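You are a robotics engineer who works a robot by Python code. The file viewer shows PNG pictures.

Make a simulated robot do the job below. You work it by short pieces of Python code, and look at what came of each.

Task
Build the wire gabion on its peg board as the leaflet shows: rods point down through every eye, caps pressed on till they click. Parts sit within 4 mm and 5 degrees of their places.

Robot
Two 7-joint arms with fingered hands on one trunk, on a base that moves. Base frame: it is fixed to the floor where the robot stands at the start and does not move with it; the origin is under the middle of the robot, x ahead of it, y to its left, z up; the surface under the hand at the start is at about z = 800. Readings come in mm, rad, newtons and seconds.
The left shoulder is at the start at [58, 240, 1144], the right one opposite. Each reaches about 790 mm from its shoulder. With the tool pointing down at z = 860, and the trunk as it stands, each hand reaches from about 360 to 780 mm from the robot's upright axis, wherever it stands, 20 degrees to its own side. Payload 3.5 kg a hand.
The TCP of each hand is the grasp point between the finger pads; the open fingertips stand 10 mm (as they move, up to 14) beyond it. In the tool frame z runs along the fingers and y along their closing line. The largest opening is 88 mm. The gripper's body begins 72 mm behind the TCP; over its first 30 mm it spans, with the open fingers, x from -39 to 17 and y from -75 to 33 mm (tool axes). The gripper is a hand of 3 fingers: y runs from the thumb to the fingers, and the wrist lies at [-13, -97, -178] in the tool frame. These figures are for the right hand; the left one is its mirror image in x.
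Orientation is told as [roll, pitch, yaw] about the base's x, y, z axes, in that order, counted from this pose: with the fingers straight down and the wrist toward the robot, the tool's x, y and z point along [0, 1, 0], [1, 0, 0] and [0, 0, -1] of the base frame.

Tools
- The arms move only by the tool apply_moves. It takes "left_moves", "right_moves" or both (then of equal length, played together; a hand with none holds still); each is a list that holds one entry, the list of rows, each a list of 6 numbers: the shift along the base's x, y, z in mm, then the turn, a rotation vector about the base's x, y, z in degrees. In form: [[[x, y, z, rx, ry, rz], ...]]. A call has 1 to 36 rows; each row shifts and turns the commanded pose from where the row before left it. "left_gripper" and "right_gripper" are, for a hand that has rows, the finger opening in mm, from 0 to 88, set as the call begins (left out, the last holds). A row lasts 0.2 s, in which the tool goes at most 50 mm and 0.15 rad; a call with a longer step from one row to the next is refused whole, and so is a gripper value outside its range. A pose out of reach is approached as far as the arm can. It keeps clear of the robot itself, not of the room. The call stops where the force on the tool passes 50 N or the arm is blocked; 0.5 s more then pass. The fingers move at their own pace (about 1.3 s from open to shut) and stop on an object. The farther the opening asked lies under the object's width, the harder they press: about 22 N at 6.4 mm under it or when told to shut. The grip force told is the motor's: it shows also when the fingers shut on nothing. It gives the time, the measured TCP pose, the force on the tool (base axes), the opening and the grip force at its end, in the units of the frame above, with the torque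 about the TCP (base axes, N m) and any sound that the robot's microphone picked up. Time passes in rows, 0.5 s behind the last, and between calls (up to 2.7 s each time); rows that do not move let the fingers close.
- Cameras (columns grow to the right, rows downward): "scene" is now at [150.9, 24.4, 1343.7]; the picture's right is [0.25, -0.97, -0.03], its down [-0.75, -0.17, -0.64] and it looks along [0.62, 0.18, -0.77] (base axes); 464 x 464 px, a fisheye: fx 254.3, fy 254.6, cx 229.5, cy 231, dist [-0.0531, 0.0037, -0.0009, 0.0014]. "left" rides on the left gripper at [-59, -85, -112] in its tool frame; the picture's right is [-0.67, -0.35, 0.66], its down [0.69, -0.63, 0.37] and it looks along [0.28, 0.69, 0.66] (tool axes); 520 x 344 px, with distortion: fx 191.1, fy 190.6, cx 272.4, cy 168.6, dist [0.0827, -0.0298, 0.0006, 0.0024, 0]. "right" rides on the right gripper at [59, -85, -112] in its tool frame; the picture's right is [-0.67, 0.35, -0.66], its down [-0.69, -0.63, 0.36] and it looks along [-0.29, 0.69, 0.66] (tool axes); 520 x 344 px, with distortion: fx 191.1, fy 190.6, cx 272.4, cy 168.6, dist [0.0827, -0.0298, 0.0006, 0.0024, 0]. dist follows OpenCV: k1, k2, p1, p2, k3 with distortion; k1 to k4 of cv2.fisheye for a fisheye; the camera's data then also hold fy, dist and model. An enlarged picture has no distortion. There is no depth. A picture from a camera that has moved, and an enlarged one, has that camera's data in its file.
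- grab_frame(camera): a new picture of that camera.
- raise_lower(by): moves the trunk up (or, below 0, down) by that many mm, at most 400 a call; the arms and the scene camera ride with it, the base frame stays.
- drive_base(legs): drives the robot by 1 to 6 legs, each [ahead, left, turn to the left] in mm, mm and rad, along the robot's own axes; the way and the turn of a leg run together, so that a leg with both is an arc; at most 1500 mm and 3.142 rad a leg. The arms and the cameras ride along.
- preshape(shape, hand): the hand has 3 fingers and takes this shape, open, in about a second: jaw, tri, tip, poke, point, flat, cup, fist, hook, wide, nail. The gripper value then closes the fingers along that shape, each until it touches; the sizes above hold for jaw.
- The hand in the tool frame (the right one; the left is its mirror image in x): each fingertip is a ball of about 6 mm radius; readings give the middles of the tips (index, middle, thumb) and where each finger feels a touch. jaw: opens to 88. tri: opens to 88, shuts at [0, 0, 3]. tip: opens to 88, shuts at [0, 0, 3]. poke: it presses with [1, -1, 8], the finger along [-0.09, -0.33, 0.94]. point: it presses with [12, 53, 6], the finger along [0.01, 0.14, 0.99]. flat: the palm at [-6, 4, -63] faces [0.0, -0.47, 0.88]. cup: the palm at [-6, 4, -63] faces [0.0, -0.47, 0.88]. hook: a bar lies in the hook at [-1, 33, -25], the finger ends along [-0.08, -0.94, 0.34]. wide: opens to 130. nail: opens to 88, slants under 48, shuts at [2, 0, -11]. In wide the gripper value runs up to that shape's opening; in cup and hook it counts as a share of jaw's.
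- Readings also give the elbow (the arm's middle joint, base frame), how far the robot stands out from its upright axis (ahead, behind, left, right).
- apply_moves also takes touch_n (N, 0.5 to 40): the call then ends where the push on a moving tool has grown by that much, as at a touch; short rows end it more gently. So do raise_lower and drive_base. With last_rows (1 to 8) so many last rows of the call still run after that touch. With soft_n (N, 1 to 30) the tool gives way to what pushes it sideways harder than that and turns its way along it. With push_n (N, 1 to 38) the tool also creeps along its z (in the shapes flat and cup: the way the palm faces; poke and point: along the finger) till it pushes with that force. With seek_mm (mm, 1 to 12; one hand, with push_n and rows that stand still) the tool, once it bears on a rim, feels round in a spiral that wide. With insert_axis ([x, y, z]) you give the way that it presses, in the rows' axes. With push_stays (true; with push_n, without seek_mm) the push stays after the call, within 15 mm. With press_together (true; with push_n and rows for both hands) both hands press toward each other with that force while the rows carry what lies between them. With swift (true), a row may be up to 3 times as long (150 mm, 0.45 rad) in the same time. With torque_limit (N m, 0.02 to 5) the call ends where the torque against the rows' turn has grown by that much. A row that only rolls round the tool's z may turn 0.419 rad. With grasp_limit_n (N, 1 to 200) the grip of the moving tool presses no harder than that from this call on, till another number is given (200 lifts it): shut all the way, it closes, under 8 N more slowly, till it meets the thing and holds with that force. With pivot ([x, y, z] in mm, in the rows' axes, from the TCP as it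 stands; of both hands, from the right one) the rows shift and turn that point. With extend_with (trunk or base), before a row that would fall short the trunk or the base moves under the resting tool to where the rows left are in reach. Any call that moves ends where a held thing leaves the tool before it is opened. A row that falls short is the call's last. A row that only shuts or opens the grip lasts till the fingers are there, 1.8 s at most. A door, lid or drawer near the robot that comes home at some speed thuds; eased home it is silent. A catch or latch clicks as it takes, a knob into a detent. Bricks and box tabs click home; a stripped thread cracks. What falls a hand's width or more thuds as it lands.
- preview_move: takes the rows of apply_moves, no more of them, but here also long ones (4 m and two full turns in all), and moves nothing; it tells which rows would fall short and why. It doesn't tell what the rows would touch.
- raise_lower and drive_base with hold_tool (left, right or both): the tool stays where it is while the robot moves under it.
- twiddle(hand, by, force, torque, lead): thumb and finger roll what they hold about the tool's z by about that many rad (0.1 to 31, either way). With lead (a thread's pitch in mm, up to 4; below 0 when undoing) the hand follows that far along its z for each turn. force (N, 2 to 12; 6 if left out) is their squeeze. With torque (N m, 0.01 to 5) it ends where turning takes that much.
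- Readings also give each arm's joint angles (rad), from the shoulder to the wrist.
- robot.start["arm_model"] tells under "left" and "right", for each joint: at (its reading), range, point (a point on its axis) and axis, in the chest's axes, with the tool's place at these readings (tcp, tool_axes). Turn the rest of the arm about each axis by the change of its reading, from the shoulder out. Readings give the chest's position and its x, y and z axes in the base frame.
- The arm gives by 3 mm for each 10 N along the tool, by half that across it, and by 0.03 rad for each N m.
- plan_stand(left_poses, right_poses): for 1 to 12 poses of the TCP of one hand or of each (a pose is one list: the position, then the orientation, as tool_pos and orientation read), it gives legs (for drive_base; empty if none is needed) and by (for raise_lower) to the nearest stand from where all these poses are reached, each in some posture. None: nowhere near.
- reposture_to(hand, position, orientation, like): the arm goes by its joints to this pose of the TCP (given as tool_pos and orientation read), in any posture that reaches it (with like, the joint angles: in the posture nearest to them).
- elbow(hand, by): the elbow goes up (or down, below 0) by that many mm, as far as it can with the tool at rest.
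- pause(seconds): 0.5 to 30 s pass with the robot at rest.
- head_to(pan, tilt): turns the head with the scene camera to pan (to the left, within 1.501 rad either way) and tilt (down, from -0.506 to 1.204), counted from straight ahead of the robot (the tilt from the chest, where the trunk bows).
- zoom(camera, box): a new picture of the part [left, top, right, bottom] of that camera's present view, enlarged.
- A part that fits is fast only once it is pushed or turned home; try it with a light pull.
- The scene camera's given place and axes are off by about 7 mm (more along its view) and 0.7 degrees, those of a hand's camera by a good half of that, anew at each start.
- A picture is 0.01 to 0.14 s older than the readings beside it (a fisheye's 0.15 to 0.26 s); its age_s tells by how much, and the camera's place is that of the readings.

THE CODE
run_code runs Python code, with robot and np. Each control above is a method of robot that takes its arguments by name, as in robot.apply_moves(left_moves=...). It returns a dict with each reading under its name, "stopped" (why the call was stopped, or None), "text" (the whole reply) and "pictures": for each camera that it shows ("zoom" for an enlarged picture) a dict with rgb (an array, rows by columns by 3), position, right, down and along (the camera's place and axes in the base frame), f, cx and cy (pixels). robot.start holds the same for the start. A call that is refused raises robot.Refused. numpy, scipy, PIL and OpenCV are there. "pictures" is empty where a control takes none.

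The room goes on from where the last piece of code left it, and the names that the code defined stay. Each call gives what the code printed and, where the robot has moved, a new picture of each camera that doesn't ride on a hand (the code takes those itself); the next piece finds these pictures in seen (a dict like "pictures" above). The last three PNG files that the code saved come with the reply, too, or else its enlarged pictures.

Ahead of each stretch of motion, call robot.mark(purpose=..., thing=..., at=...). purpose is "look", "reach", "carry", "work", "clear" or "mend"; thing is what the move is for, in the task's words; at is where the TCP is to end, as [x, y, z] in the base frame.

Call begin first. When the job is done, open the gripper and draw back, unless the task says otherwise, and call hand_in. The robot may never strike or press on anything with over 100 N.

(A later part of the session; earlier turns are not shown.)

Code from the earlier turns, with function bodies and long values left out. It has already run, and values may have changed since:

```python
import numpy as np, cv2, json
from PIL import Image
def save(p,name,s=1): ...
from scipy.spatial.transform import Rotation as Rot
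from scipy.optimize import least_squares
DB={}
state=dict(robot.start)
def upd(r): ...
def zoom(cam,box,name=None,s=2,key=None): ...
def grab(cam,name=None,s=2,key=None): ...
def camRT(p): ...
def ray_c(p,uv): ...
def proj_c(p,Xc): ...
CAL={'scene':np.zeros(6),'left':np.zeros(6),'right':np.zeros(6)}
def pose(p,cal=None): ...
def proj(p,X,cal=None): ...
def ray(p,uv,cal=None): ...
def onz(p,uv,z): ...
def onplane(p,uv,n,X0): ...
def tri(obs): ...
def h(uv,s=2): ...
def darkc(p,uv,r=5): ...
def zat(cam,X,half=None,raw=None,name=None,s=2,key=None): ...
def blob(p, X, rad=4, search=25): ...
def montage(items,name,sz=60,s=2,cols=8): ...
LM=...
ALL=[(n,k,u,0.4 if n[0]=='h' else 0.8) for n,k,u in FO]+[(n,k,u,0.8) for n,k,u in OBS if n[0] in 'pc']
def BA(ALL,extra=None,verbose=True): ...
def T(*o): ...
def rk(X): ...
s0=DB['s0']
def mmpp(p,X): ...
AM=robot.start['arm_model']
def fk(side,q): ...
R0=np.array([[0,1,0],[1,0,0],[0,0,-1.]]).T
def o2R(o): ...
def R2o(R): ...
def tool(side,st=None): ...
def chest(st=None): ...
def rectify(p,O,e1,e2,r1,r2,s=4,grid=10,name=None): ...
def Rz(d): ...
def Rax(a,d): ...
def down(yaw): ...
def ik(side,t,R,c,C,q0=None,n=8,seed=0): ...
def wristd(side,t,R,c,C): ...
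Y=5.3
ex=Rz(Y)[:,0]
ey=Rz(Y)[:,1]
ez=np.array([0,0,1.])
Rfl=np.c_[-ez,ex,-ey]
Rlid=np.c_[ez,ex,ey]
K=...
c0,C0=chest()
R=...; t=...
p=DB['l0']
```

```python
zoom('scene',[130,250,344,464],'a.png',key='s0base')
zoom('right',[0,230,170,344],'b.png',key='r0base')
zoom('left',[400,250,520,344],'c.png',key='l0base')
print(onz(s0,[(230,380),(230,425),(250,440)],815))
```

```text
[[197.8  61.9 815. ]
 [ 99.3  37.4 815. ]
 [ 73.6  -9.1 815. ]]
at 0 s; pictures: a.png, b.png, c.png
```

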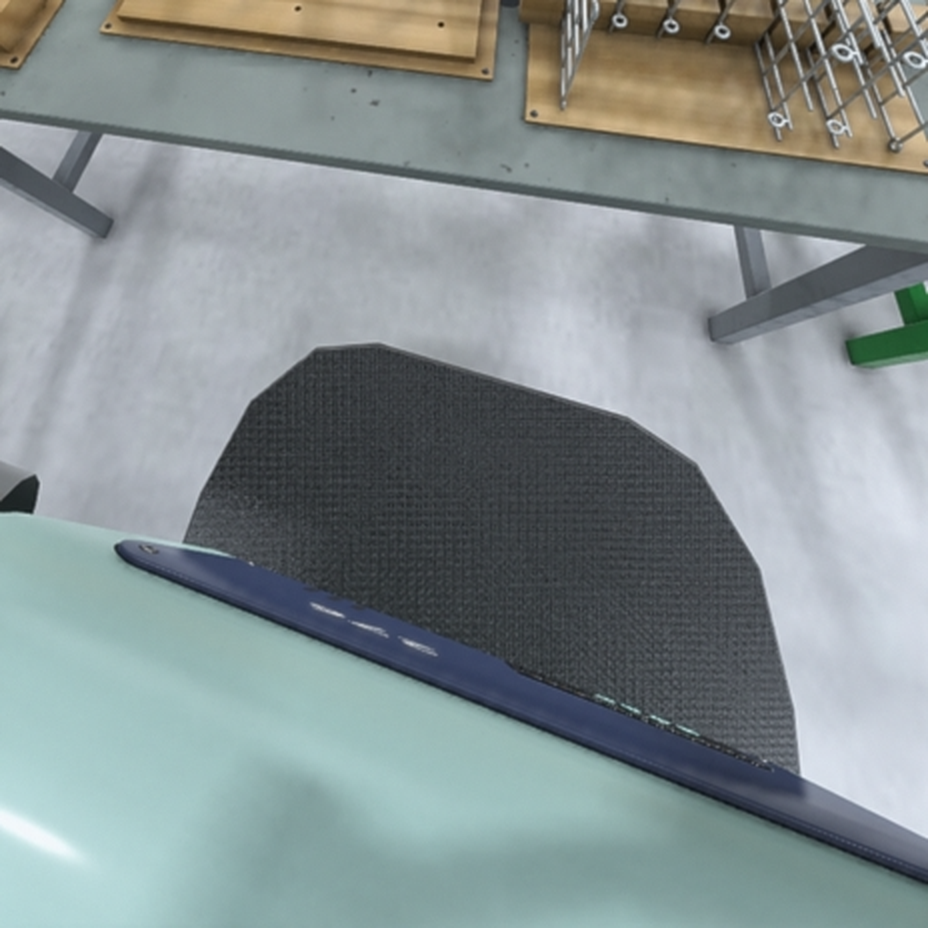

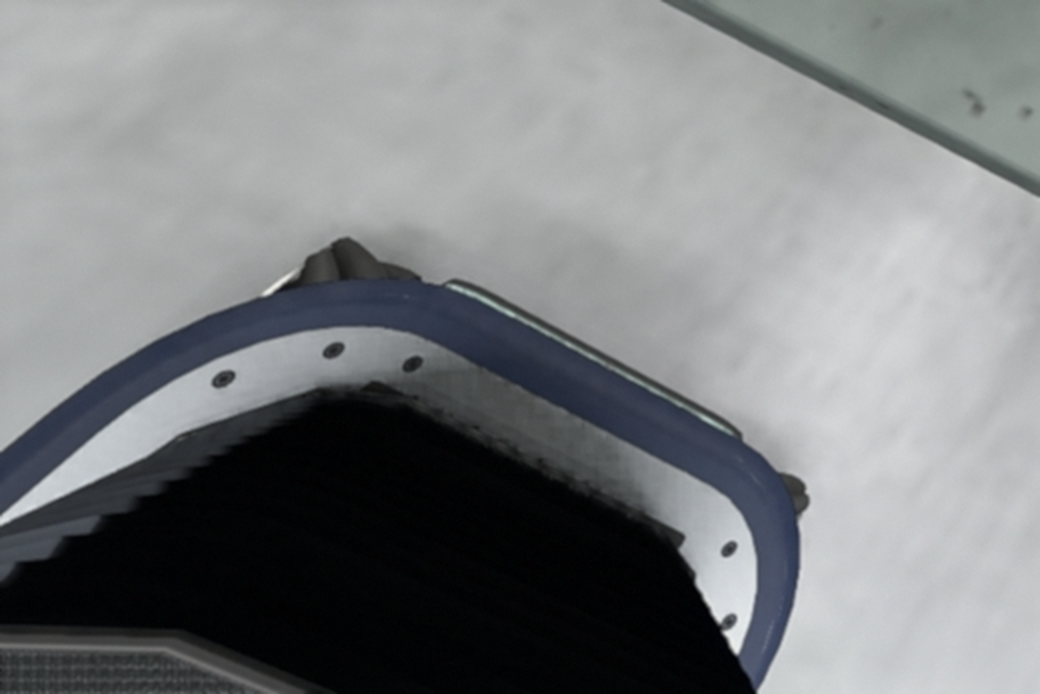

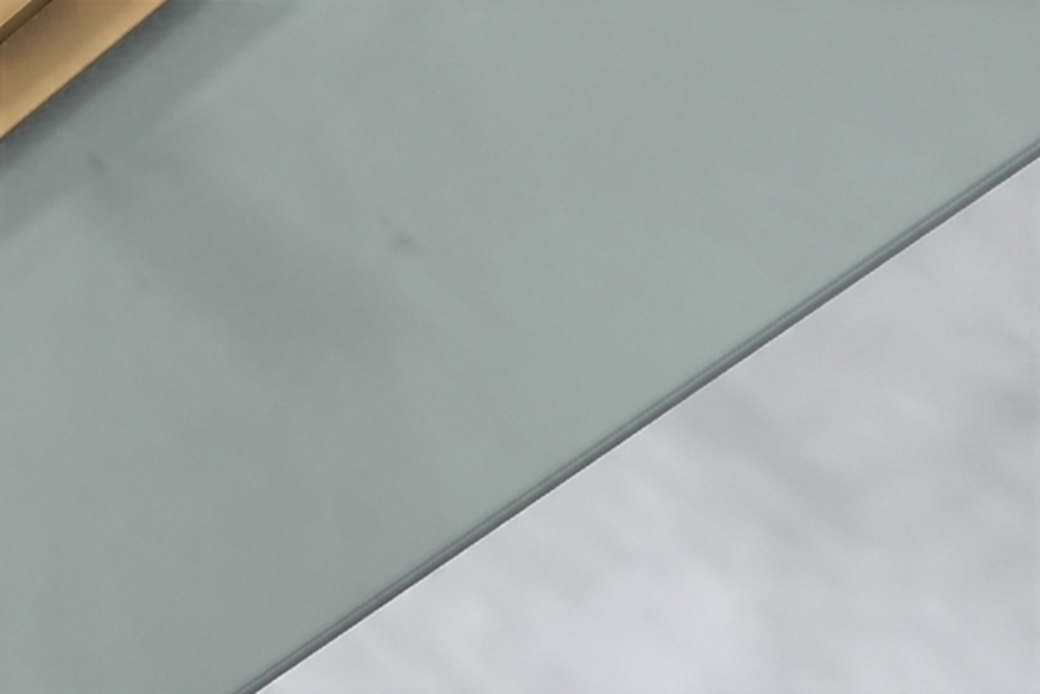

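```python
for u in [(380,344),(318,347),(630,417)]:
    print(u,T(('s0base',u),('r0base',(183,630))))
z=T(('s0base',(380,344)),('r0base',(183,630)))[0][2]
print(onz(DB['s0base'],h([(185,540),(250,400),(318,347),(380,344),(630,417),(697,463),(760,570),(800,770)]),z))
```

```text
(380, 344) (array([186.2,  86.9, 897.6]), array([0.1, 0.1]))
(318, 347) (array([183.9, 100.7, 952.2]), array([18., 18.]))
(630, 417) (array([ 201. ,   44.8, 1192.7]), array([59., 59.]))
[[  73.4  165.7  897.6]
 [ 139.1  157.   897.6]
 [ 175.   125.6  897.6]
 [ 186.2   86.8  897.6]
 [ 187.2  -70.2  897.6]
 [ 175.1 -108.   897.6]
 [ 138.7 -138.   897.6]
 [  75.8 -148.4  897.6]]
at 0 s; pictures: none, as the robot has not moved
```

```python
def P6(t,R): return [float(v) for v in t]+[float(v) for v in R2o(R)]
for n in ['c4','c3','c1','c2','c5']:
    t=LM[n].copy(); t[2]=822
    for tilt in (0,30):
        R=Rax([0,-1,0],tilt)@down(0)
        print(n,tilt,'L',robot.plan_stand(left_poses=[P6(t,R)])['text'].replace('\n',' '),'| R',robot.plan_stand(right_poses=[P6(t,R)])['text'].replace('\n',' '))
zoom('left',[200,0,400,160],'a.png',key='l0far')
zoom('right',[150,0,380,160],'b.png',key='r0far')
```

```text
c4 0 L legs: [[75.0, 0.0, 0.0]] by: -200.0 | R legs: [[150.0, 150.0, 0.0]] by: -100.0
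c4 30 L legs: [] by: -200.0 | R legs: [[75.0, 75.0, 0.0]] by: -200.0
c3 0 L legs: [[150.0, 0.0, 0.0]] by: -100.0 | R legs: [[225.0, 150.0, 0.0]] by: -100.0
c3 30 L legs: [[75.0, 0.0, 0.0]] by: -100.0 | R legs: [[75.0, 75.0, 0.0], [0.0, 0.0, 0.262]] by: -200.0
c1 0 L legs: [[225.0, 0.0, 0.0]] by: -100.0 | R legs: [[225.0, 375.0, 0.0]] by: -100.0
c1 30 L legs: [[150.0, 0.0, 0.0]] by: -100.0 | R legs: [[225.0, 300.0, 0.0]] by: -100.0
c2 0 L legs: [[225.0, 0.0, 0.0]] by: -100.0 | R legs: [[225.0, 150.0, 0.0], [0.0, 0.0, 0.262]] by: -100.0
c2 30 L legs: [[150.0, 0.0, 0.0]] by: -100.0 | R legs: [[225.0, 225.0, 0.0]] by: -100.0
c5 0 L legs: [[225.0, 150.0, 0.0], [0.0, 0.0, -0.262]] by: -100.0 | R legs: [[225.0, 300.0, 0.0], [0.0, 0.0, 0.524]] by: -100.0
c5 30 L legs: [[225.0, 75.0, 0.0]] by: -100.0 | R legs: [[225.0, 300.0, 0.0], [0.0, 0.0, 0.262]] by: -100.0
at 0 s; pictures: scene, a.png, b.png
```

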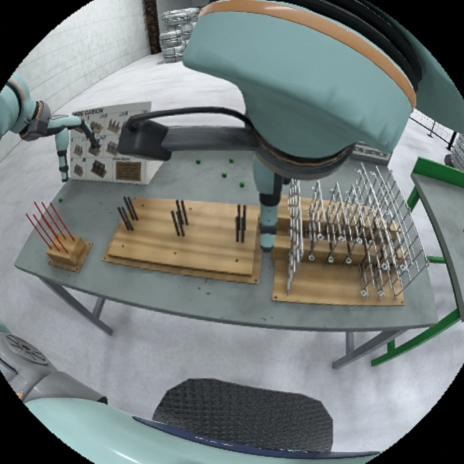

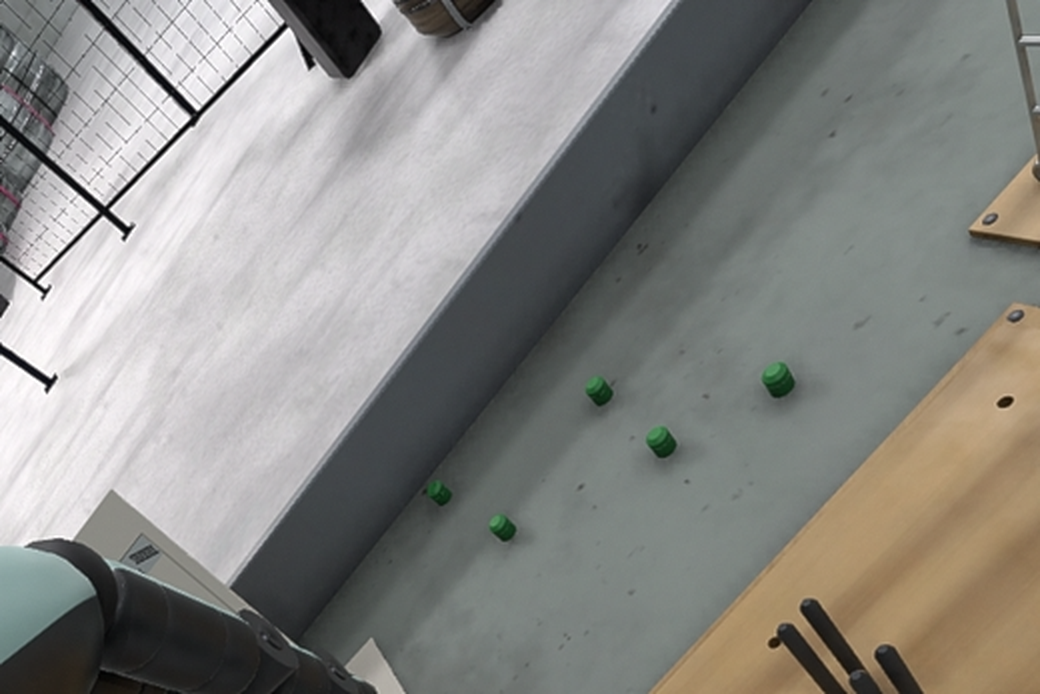

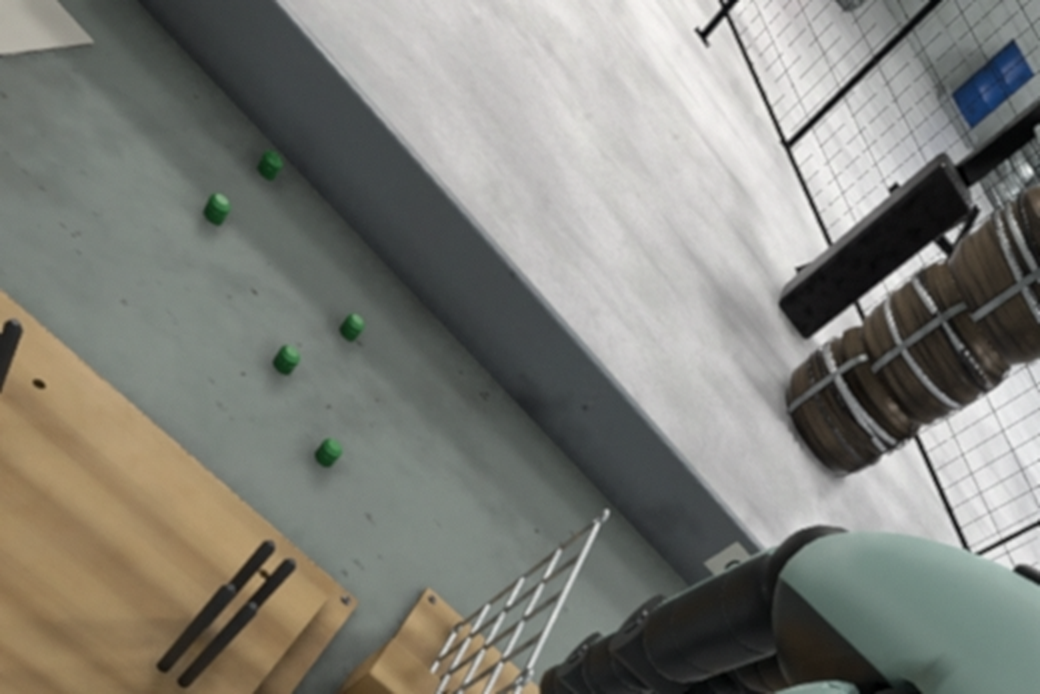

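```python
robot.mark(purpose='reach',thing='floor panel',at=[512,-11,930])
r=upd(robot.drive_base(legs=[[100,163.5,0.0925]])); print(r['text'])
```

```text
clock: 2.2
left_tool_pos: [475.4, 580.0, 1142.2]
left_orientation: [-0.001, 0.001, 0.093]
left_ft_force: [-1.0, 0.7, 0.1]
left_wrist_torque: [0.0, 0.03, 0.0]
left_grip_width: 87.5
left_grasp_force: 0.1
left_shape: jaw
left_fingertips: [[-5.9, 48.9, 1.5], [8.9, 50.1, 3.3], [-0.8, -50.4, 0.6]]
left_joint angles: [0.298, 1.721, 0.405, 2.077, 2.129, -1.742, 1.18]
left_elbow: [146.3, 707.4, 1203.3]
right_tool_pos: [432.0, 231.2, 1161.1]
right_orientation: [-0.002, 0.003, 0.091]
right_ft_force: [-0.4, -0.2, -0.2]
right_wrist_torque: [0.01, -0.02, 0.0]
right_grip_width: 87.5
right_grasp_force: 0.0
right_shape: jaw
right_fingertips: [[5.5, 48.3, 2.6], [-9.4, 50.0, 3.0], [0.6, -50.1, 1.3]]
right_joint angles: [2.318, 0.716, -1.264, 2.093, -2.164, 2.0, -1.909]
right_elbow: [421.4, -66.8, 1362.1]
trunk travel left (down, up): [-225.0, 230.0]
robot x, y, heading: [92.4, 165.9, 0.091]
stands out: [482.0, 250.0, 604.0, 322.0]
chest position: [109.1, 171.0, 1147.8]
chest axes: [[0.9857, 0.0896, -0.1426], [-0.0909, 0.9959, -0.0023], [0.1418, 0.0152, 0.9898]]
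head pan, tilt: [0.253, 0.733]
at 2 s; pictures: scene
```

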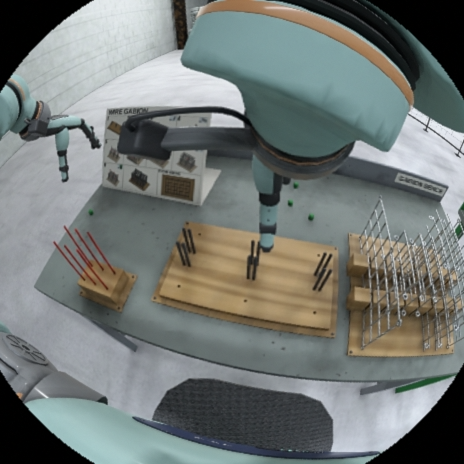

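```python
LM['rBR']=LM['rFR']+LM['rBL']-LM['rFL']
zs=LM['sFL'][2]
for n,u in {'bFL':(484,700),'bFR':(761,737),'bBR':(882,559)}.items(): LM[n]=onz(DB['s0rod'],h(u),zs)[0]
LM['bBL']=LM['bFL']+LM['bBR']-LM['bFR']
MARKS=['hFL','hFM','hFR','hBL','hBM','hBR','sFL','sFR','sBL','sBR','rFL','rFR','rBL','rBR','bFL','bFR','bBR','bBL']
def measure(cams,names=None,name='a.png',search=25):
    out=[];items=[]
    for cam in cams:
        raw=grab(cam); R,t=pose(raw)
        for n in names or MARKS:
            X=LM[n]; d=(X-t)@R
            if d[2]<0.5*np.linalg.norm(d): continue
            p=zat(cam,X,raw=raw)
            if p is None: continue
            u=blob(p,X,4,search)
            if u is not None: out.append((n,p['key'],u,0.4 if n[0]=='h' else 0.8)); items.append((p,u,'%d %s %s'%(len(out)-1,cam[0],n)))
            else: del DB[p['key']]
    if items: montage(items,name)
    return out
new=measure(['scene','left','right'],search=40)
for i,(n,k,u,s) in enumerate(new): print(i,n,DB[k]['cam'],u-proj(DB[k],LM[n])[0])
grab('left','b.png');grab('right','c.png');
```

```text
0 hFL scene [-9.7 -9. ]
1 hFM scene [-11.4  -9.9]
2 hFR scene [-11.1  -9.2]
3 hBL scene [-9.2 -7.7]
4 hBR scene [-10.4  -7.4]
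5 sFL scene [-8.1 -8.8]
6 sFR scene [-8.8 10.7]
7 sBL scene [-8.1 -6.6]
8 sBR scene [-10.2  -6.1]
9 rFL scene [-9.7 -8. ]
10 rBL scene [-9.2 -4.8]
11 rBR scene [ 7.9 21.4]
12 bFL scene [-4.7 -6.1]
13 bFR scene [-6.  -8.2]
14 bBR scene [-7.5 -6.8]
15 bBL scene [-27.7  -0.5]
16 hBL left [-23.2   6.7]
17 hBM left [-32.8  13.1]
18 sBL left [-18.4   7.7]
19 bBR left [-27.9  -0.1]
20 bBL left [-21.   -1.3]
21 hFL right [ -3.6 -18.1]
22 hFM right [ -2.1 -15. ]
23 hFR right [ -4.5 -15.2]
24 hBL right [ -1.7 -14.3]
25 hBR right [ -1.  -10.8]
26 sFL right [ -3.6 -19.9]
27 sFR right [ -1.6 -15.5]
28 sBL right [ -1.8 -13.4]
29 sBR right [-1.3 -9.8]
30 rFL right [ -2.1 -13.6]
at 2 s; pictures: a.png, b.png, c.png
```

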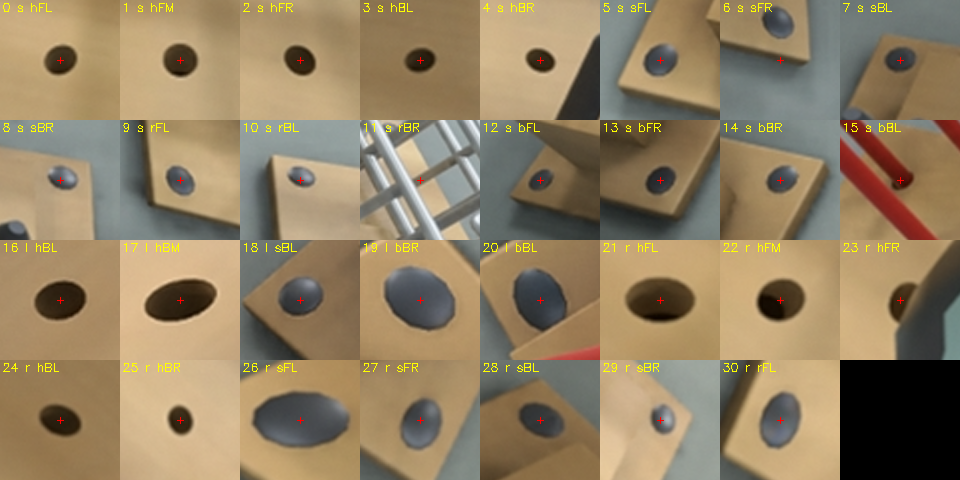

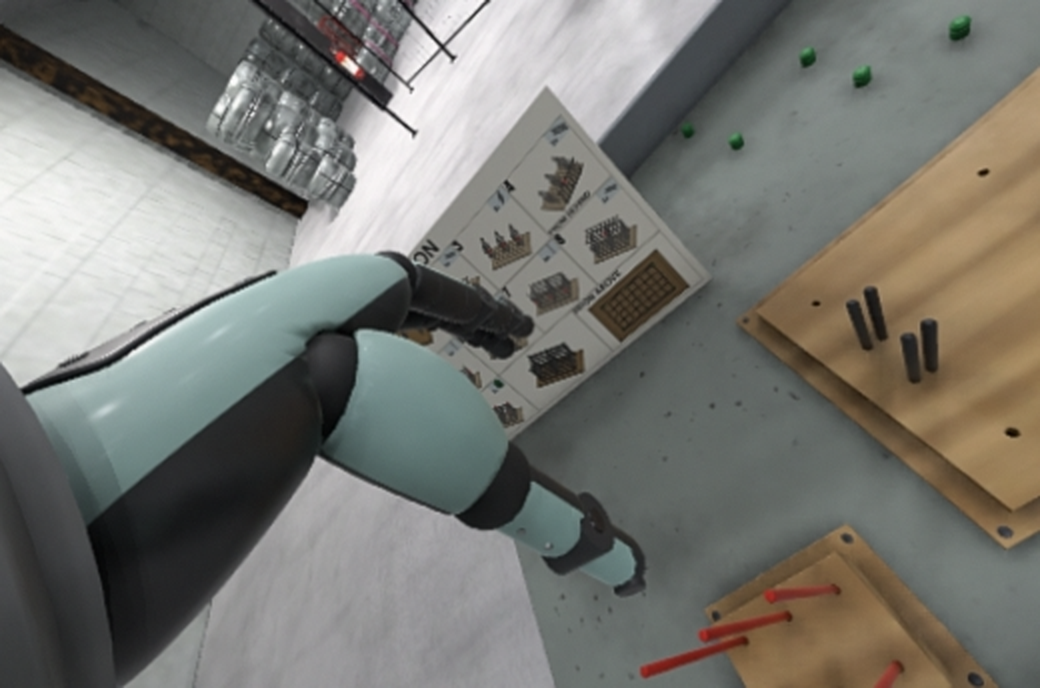

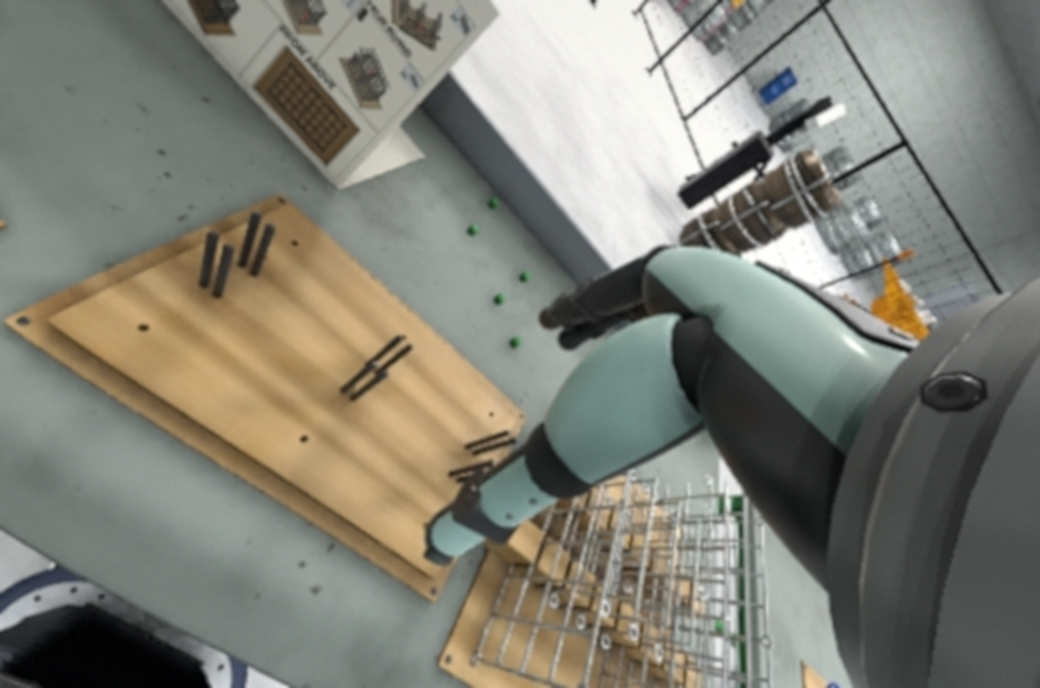

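```python
ALL+= [o for i,o in enumerate(new) if i not in (6,8,10,11,15,20,23,28)]
def vid(p): return (p['cam'],)+tuple(np.round(p['position'],1))+tuple(np.round(p['along'],4))
def stand(p): return p['state'].get('stand',0)
for k,p in DB.items(): p['state']['stand']=0 if p['state']['clock']<0.1 else 1
state['stand']=1
VFIX={}; SFIX={}
def pose(p,cal=None):
    R,t=camRT(p); c=(cal or CAL)[p['cam']]
    R2=R@Rot.from_rotvec(c[:3]).as_matrix(); t2=t+R@c[3:]
    f=VFIX.get(vid(p))
    if f is not None: R2=Rot.from_rotvec(f[:3]).as_matrix()@R2; t2=t2+f[3:]
    f=SFIX.get(stand(p))
    if f is not None:
        o=np.r_[p['state']['robot x, y, heading'][:2],0]; Q=Rz(np.degrees(f[2])); R2=Q@R2; t2=Q@(t2-o)+o+[f[0],f[1],0]
    return R2,t2
def BA(ALL,ref=1,vs=(0.0012,0.5),ss=(2,0.003),verbose=True,show=None,extra=None):
    names=sorted({o[0] for o in ALL}); idx={n:i for i,n in enumerate(names)}
    views=sorted({vid(DB[o[1]]) for o in ALL}); vi={v:i for i,v in enumerate(views)}
    vp={vid(DB[o[1]]):DB[o[1]] for o in ALL}
    sts=sorted({stand(p) for p in vp.values()}-{ref})
    cams=['scene','left','right']
    VR=np.array([camRT(vp[v])[0] for v in views]); VT=np.array([camRT(vp[v])[1] for v in views]); VC=np.array([cams.index(v[0]) for v in views])
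    VS=np.array([sts.index(stand(vp[v])) if stand(vp[v])!=ref else len(sts) for v in views]); VO=np.array([np.r_[vp[v]['state']['robot x, y, heading'][:2],0] for v in views])
    on=np.array([idx[o[0]] for o in ALL]); ov=np.array([vi[vid(DB[o[1]])] for o in ALL]); od=np.array([ray_c(DB[o[1]],o[2])[0,:2] for o in ALL]); ow=np.array([DB[o[1]]['f']/o[3] for o in ALL])
    nv=len(views); ns=len(sts)
    x0=np.r_[np.concatenate([CAL[c] for c in cams]),np.concatenate([VFIX.get(v,np.zeros(6)) for v in views]),np.zeros(3*ns),np.array([LM[n] for n in names],float).ravel()]
    def un(x): return x[:18].reshape(3,6),x[18:18+6*nv].reshape(nv,6),x[18+6*nv:18+6*nv+3*ns].reshape(ns,3),x[18+6*nv+3*ns:].reshape(-1,3)
    def res(x,raw=False):
        cal,vf,sf,Lp=un(x); L={n:Lp[i] for n,i in idx.items()}
        R=VR@Rot.from_rotvec(cal[:,:3]).as_matrix()[VC]; t=VT+np.einsum('nij,nj->ni',VR,cal[VC,3:])
        R=Rot.from_rotvec(vf[:,:3]).as_matrix()@R; t=t+vf[:,3:]
        s2=np.vstack([sf,np.zeros(3)])[VS]; Q=Rot.from_rotvec(np.c_[0*s2[:,:2],s2[:,2]]).as_matrix(); R=Q@R; t=np.einsum('nij,nj->ni',Q,t-VO)+VO+np.c_[s2[:,:2],0*s2[:,0]]
        Xc=np.einsum('nji,nj->ni',R[ov],Lp[on]-t[ov]); e=(Xc[:,:2]/Xc[:,2:]-od)*ow[:,None]
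        if raw: return e
        r=[e.ravel(),cal[0,:3]/0.008,cal[0,3:]/5,cal[1:,:3].ravel()/0.005,cal[1:,3:].ravel()/2.5,vf[:,:3].ravel()/vs[0],vf[:,3:].ravel()/vs[1],sf[:,:2].ravel()/ss[0],sf[:,2]/ss[1]]
        for grp,s in ((['hFL','hFM','hFR','hBL','hBM','hBR'],0.05),(['sFL','sFR','sBL','sBR','rFL','rFR','rBL','rBR','bFL','bFR','bBL','bBR'],0.3),([n for n in names if n[0]=='p'],0.5),([n for n in names if n[0]=='c' and len(n)==2],0.5)):
            zs=np.array([L[n][2] for n in grp if n in L])
            if len(zs): r.append((zs-zs.mean())/s)
        r+=[(L['hFL']+L['hFR']-2*L['hFM'])/0.1,(L['hBL']+L['hBR']-2*L['hBM'])/0.1,(L['hBL']-L['hFL']-L['hBR']+L['hFR'])/0.1,[(L['hBM']-L['hFM'])@(L['hFL']-L['hFR'])/320/0.1]]
        if extra: r.append(extra(L))
        return np.concatenate(r)
    xs=np.r_[np.tile([1e-3]*3+[1]*3,3+nv),np.tile([1,1,1e-3],ns),np.ones(3*len(names))]
    s=least_squares(res,x0,x_scale=xs,loss='soft_l1',f_scale=2,max_nfev=40)
    cal,vf,sf,Lp=un(s.x)
    for i,c in enumerate(cams): CAL[c]=cal[i]
    for v,i in vi.items(): VFIX[v]=vf[i]
    SFIX.clear()
    for i,k in enumerate(sts): SFIX[k]=sf[i]
    for n,i in idx.items(): LM[n]=Lp[i]
    if verbose:
        e=res(s.x,True); print('obs rms',np.sqrt(np.mean(e**2)),'outliers',[(i,ALL[i][0],ALL[i][1],round(float(np.linalg.norm(e[i])),1)) for i in np.nonzero(np.linalg.norm(e,axis=1)>3.5)[0]])
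        for c in cams: print(c,np.degrees(CAL[c][:3]).round(2).tolist(),CAL[c][3:])
        print('view fix mrad/mm rms',(vf[:,:3].std(0)*1e3),vf[:,3:].std(0),'stands',{k:(v*[1,1,1e3]).round(1).tolist() for k,v in SFIX.items()})
        sd=np.sqrt(np.diag(np.linalg.inv(s.jac.T@s.jac)))[18+6*nv+3*ns:].reshape(-1,3)
        for n in (show or ['hFL','hFR','hBL','hBR','sFL','rFL','rBL','pM1']):
            if n in idx: print(n,LM[n],sd[idx[n]])
        print('size',np.linalg.norm(LM['hFL']-LM['hFR']),np.linalg.norm(LM['hFL']-LM['hBL']))
    return s
s=BA(ALL)
p=zoom('left',[190,40,370,200]); im=Image.fromarray(p['rgb']).rotate(-140,expand=True,resample=Image.BICUBIC); im.resize((im.width*2,im.height*2),Image.LANCZOS).save('a.png')
p=zoom('left',[255,55,335,135]); im=Image.fromarray(p['rgb']).rotate(-140,expand=True,resample=Image.BICUBIC); im.resize((im.width*2,im.height*2),Image.LANCZOS).save('b.png')
zoom('scene',[100,100,160,160],'c.png');
```

```text
obs rms 0.4475635507734611 outliers []
scene [-0.28, 0.29, 0.11] [-7.3 -2.  -2.1]
left [0.1, 0.11, -0.23] [1.1 1.7 4.7]
right [0.07, -0.17, 0.01] [ 4.3  1.4 -1.8]
view fix mrad/mm rms [0.4 0.3 0.2] [0.1 0.2 0.5] stands {0: [1.0, 1.3, 0.3]}
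hFL [447.4 425.9 830.7] [2.4 2.1 4.5]
hFR [476.4 112.7 830.7] [2.7 3.1 4.5]
hBL [604.2 440.5 830.7] [3.4 2.2 4.5]
hBR [633.1 127.2 830.7] [3.6 3.1 4.5]
sFL [401.5 473.2 817.2] [2.2 2.2 4.7]
rFL [405.4   4.4 817.3] [2.5 3.9 4.7]
rBL [741.4  35.7 817.3] [4.6 3.9 4.7]
pM1 [519.5 281.2 923.8] [2.9 2.3 3.9]
size 314.56873890780076 157.42465976362723
at 2 s; pictures: a.png, b.png, c.png
```

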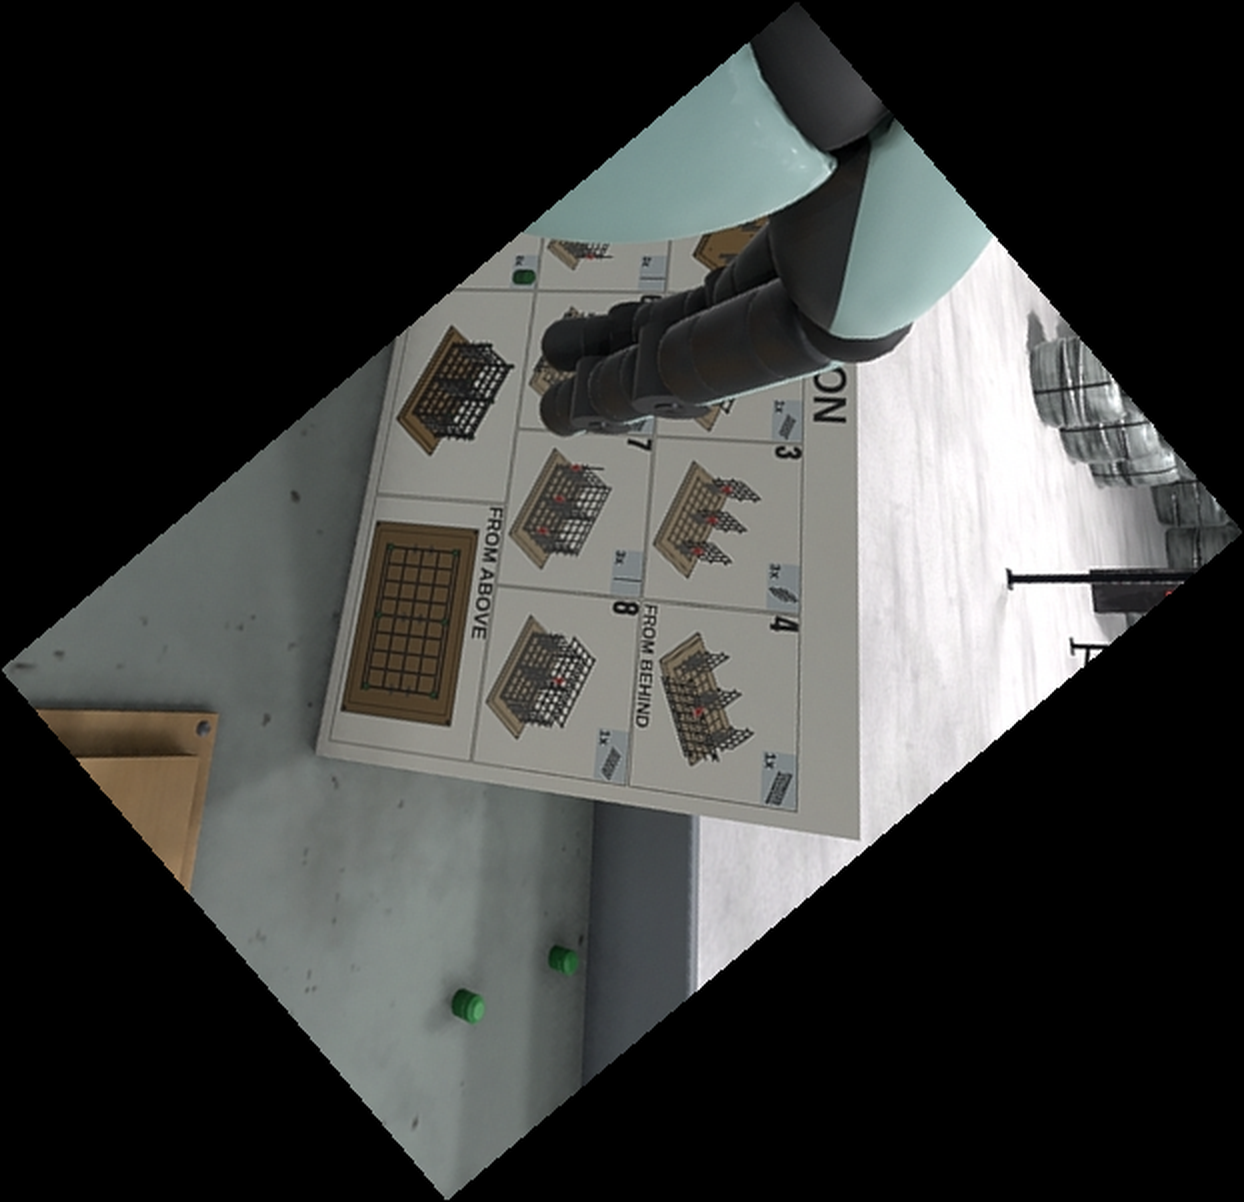

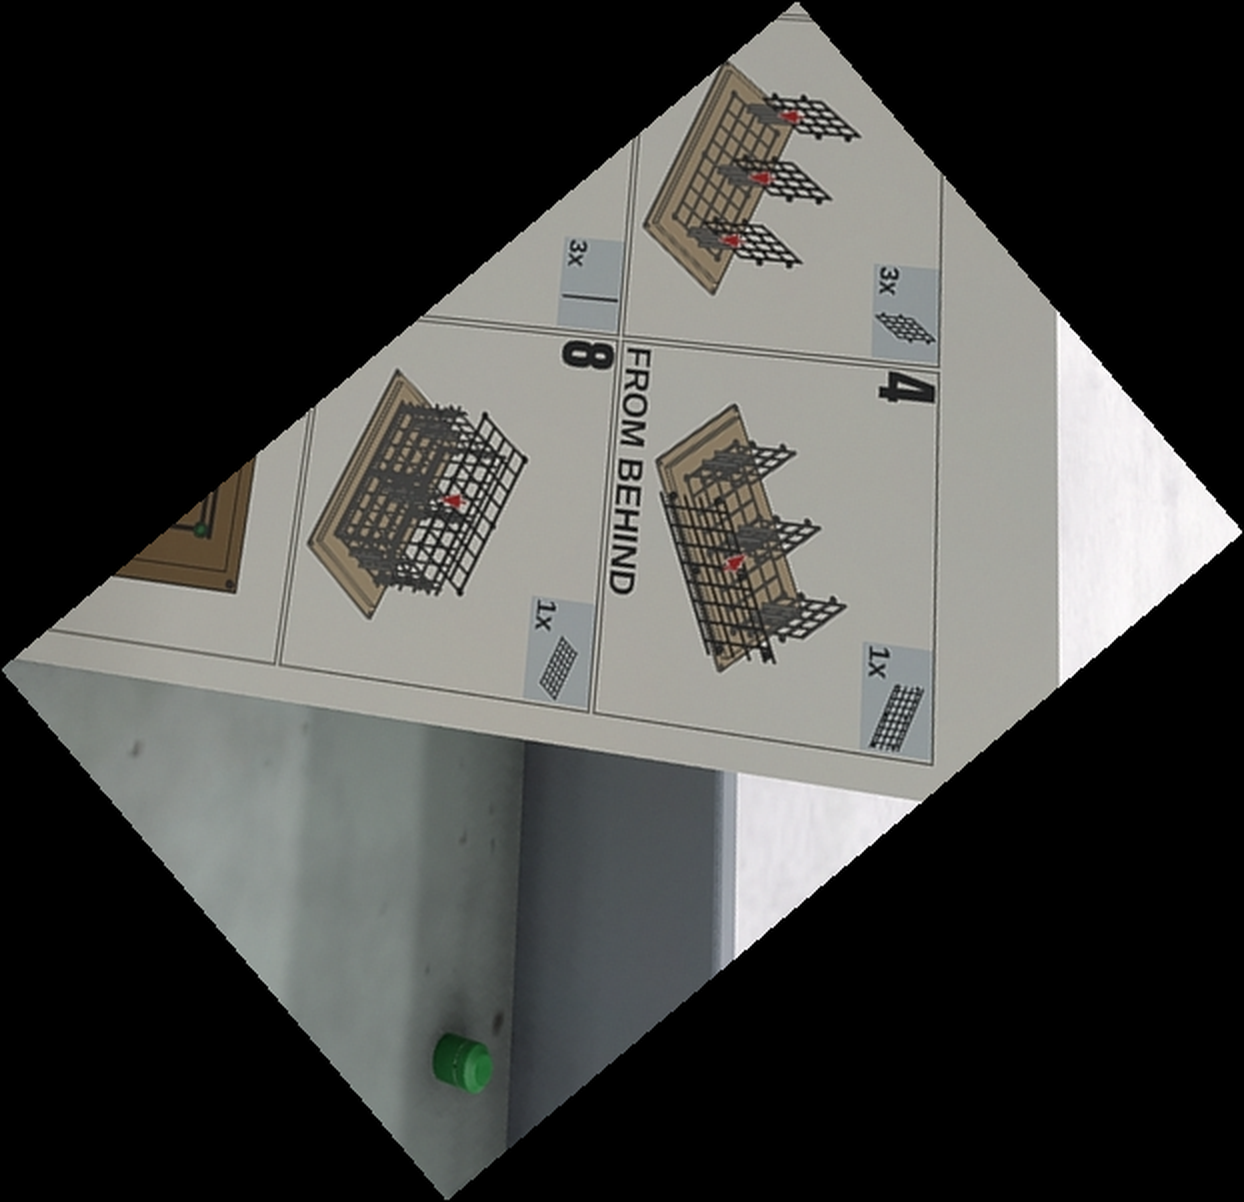

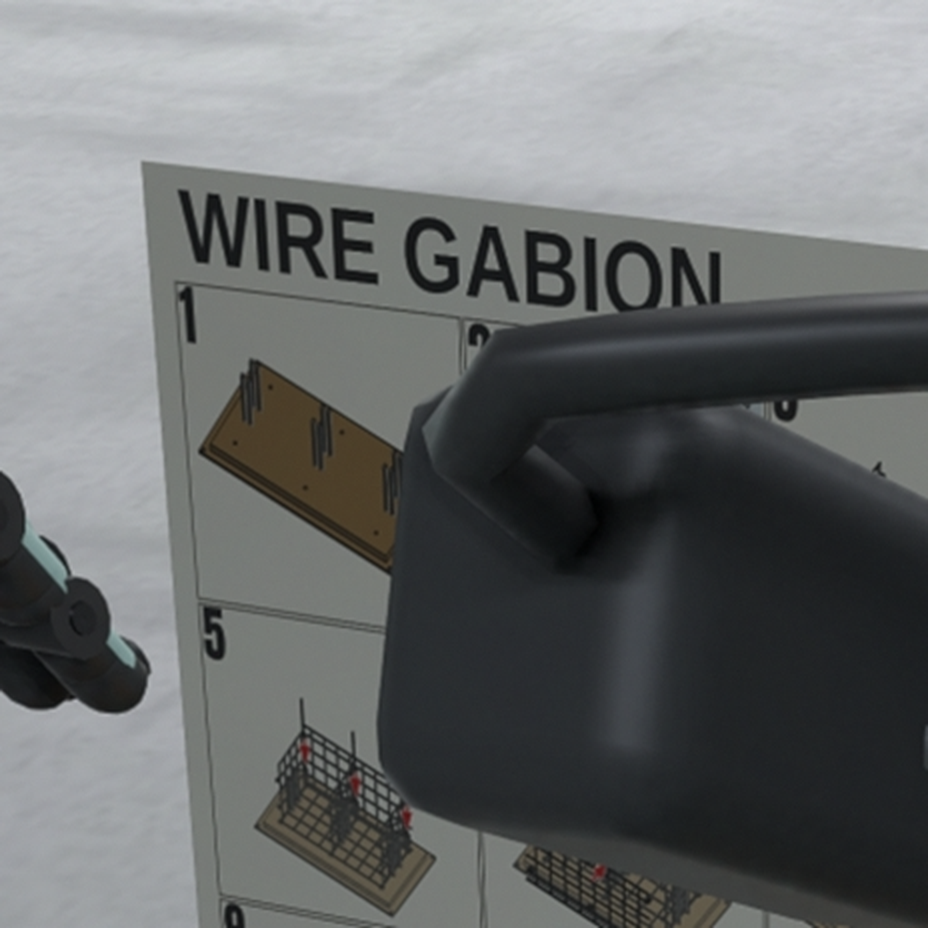

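```python
from scipy.spatial.transform import Slerp
def path(t0,R0_,wps,n=None,vmax=40,wmax=0.12,ease=True,blend=0.0):
    # wps: list of (t,R); returns list of poses after each row
    T_=[np.array(t0,float)]+[np.array(w[0],float) for w in wps]; Rs=Rot.from_matrix([R0_]+[w[1] for w in wps])
    L=[max(np.linalg.norm(T_[i+1]-T_[i])/vmax,(Rs[i+1]*Rs[i].inv()).magnitude()/wmax,1e-6) for i in range(len(wps))]
    S=np.r_[0,np.cumsum(L)]; tot=S[-1]
    if n is None: n=max(1,int(np.ceil(tot+(1 if ease and tot>2 else 0))))
    w=np.ones(n)
    if ease and n>=4: w[0]=w[-1]=0.5
    s=np.clip(np.cumsum(w)/w.sum()*tot,0,tot); sl=Slerp(S,Rs); T_=np.array(T_)
    f=lambda s_: np.array([np.interp(s_,S,T_[:,k]) for k in range(3)])
    out=[]
    for si in s:
        b=min(blend,si,tot-si)
        t=np.mean([f(si+d) for d in np.linspace(-b,b,7)],0) if b>0 else f(si)
        out.append((t,sl(si).as_matrix()))
    return out
def rows(t0,R0_,poses):
    out=[]
    for t,R in poses:
        out.append([float(v) for v in np.r_[t-t0,np.degrees(Rot.from_matrix(R@R0_.T).as_rotvec())]]); t0,R0_=t,R
    return out
def plan(left=None,right=None,n=None,**kw):
    W={'left':left,'right':right}; W={k:v for k,v in W.items() if v}
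    n=n or max(len(path(*tool(k),v,**kw)) for k,v in W.items())
    return {k+'_moves':[rows(*tool(k),path(*tool(k),v,n=n,**kw))] for k,v in W.items()}
def brief(r,sides=('left','right')):
    print('stopped:',r.get('stopped'),'clock',r.get('clock'))
    for s in sides:
        print(s,state[s+'_tool_pos'],np.degrees(state[s+'_orientation']).round(2).tolist(),'F',state[s+'_ft_force'],'M',state[s+'_wrist_torque'],'w',state[s+'_grip_width'],'g',state[s+'_grasp_force'],'q',state[s+'_joint angles'],'elb',state[s+'_elbow'])
    for l in r['text'].split('\n'):
        k=l.split(':')[0]
        if not any(k.endswith(e) for e in('clock','tool_pos','orientation','ft_force','wrist_torque','grip_width','grasp_force','_shape','fingertips','joint angles','elbow','up)','heading','stands out','chest position','chest axes','tilt')): print('  >',l)
def go(mv,**kw):
    r=upd(robot.apply_moves(**mv,**kw)); brief(r,[k[:-6] for k in mv]); return r
Y=5.28; ex=Rz(Y)[:,0]; ey=Rz(Y)[:,1]
Rfl=np.c_[-ez,ex,-ey]
mv=plan(left=[([505,55,1020],Rfl)],right=[([560,-135,1110],down(Y+90))])
print(len(mv['left_moves'][0])); print(robot.preview_move(**mv)['text'])
```

```text
15
right hand would fall short: row 8, 9, 10, 11, 12, 13, 14, 15 (row 8: joint 7 at its end (1 is at the shoulder); short by 18.0 mm and 0.07 rad; another posture of the arm reaches the last pose; with extend_with the robot looks for a place from which the rows are in reach)
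left fingertips at the last pose, as now bent (base frame): [[553.0, 56.0, 1027.0], [554.0, 55.0, 1013.0], [454.0, 48.0, 1022.0]]
right fingertips at the last pose, as now bent (base frame): [[548.0, -90.0, 1109.0], [562.0, -88.0, 1108.0], [562.0, -188.0, 1110.0]]
at 2 s; pictures: scene
```

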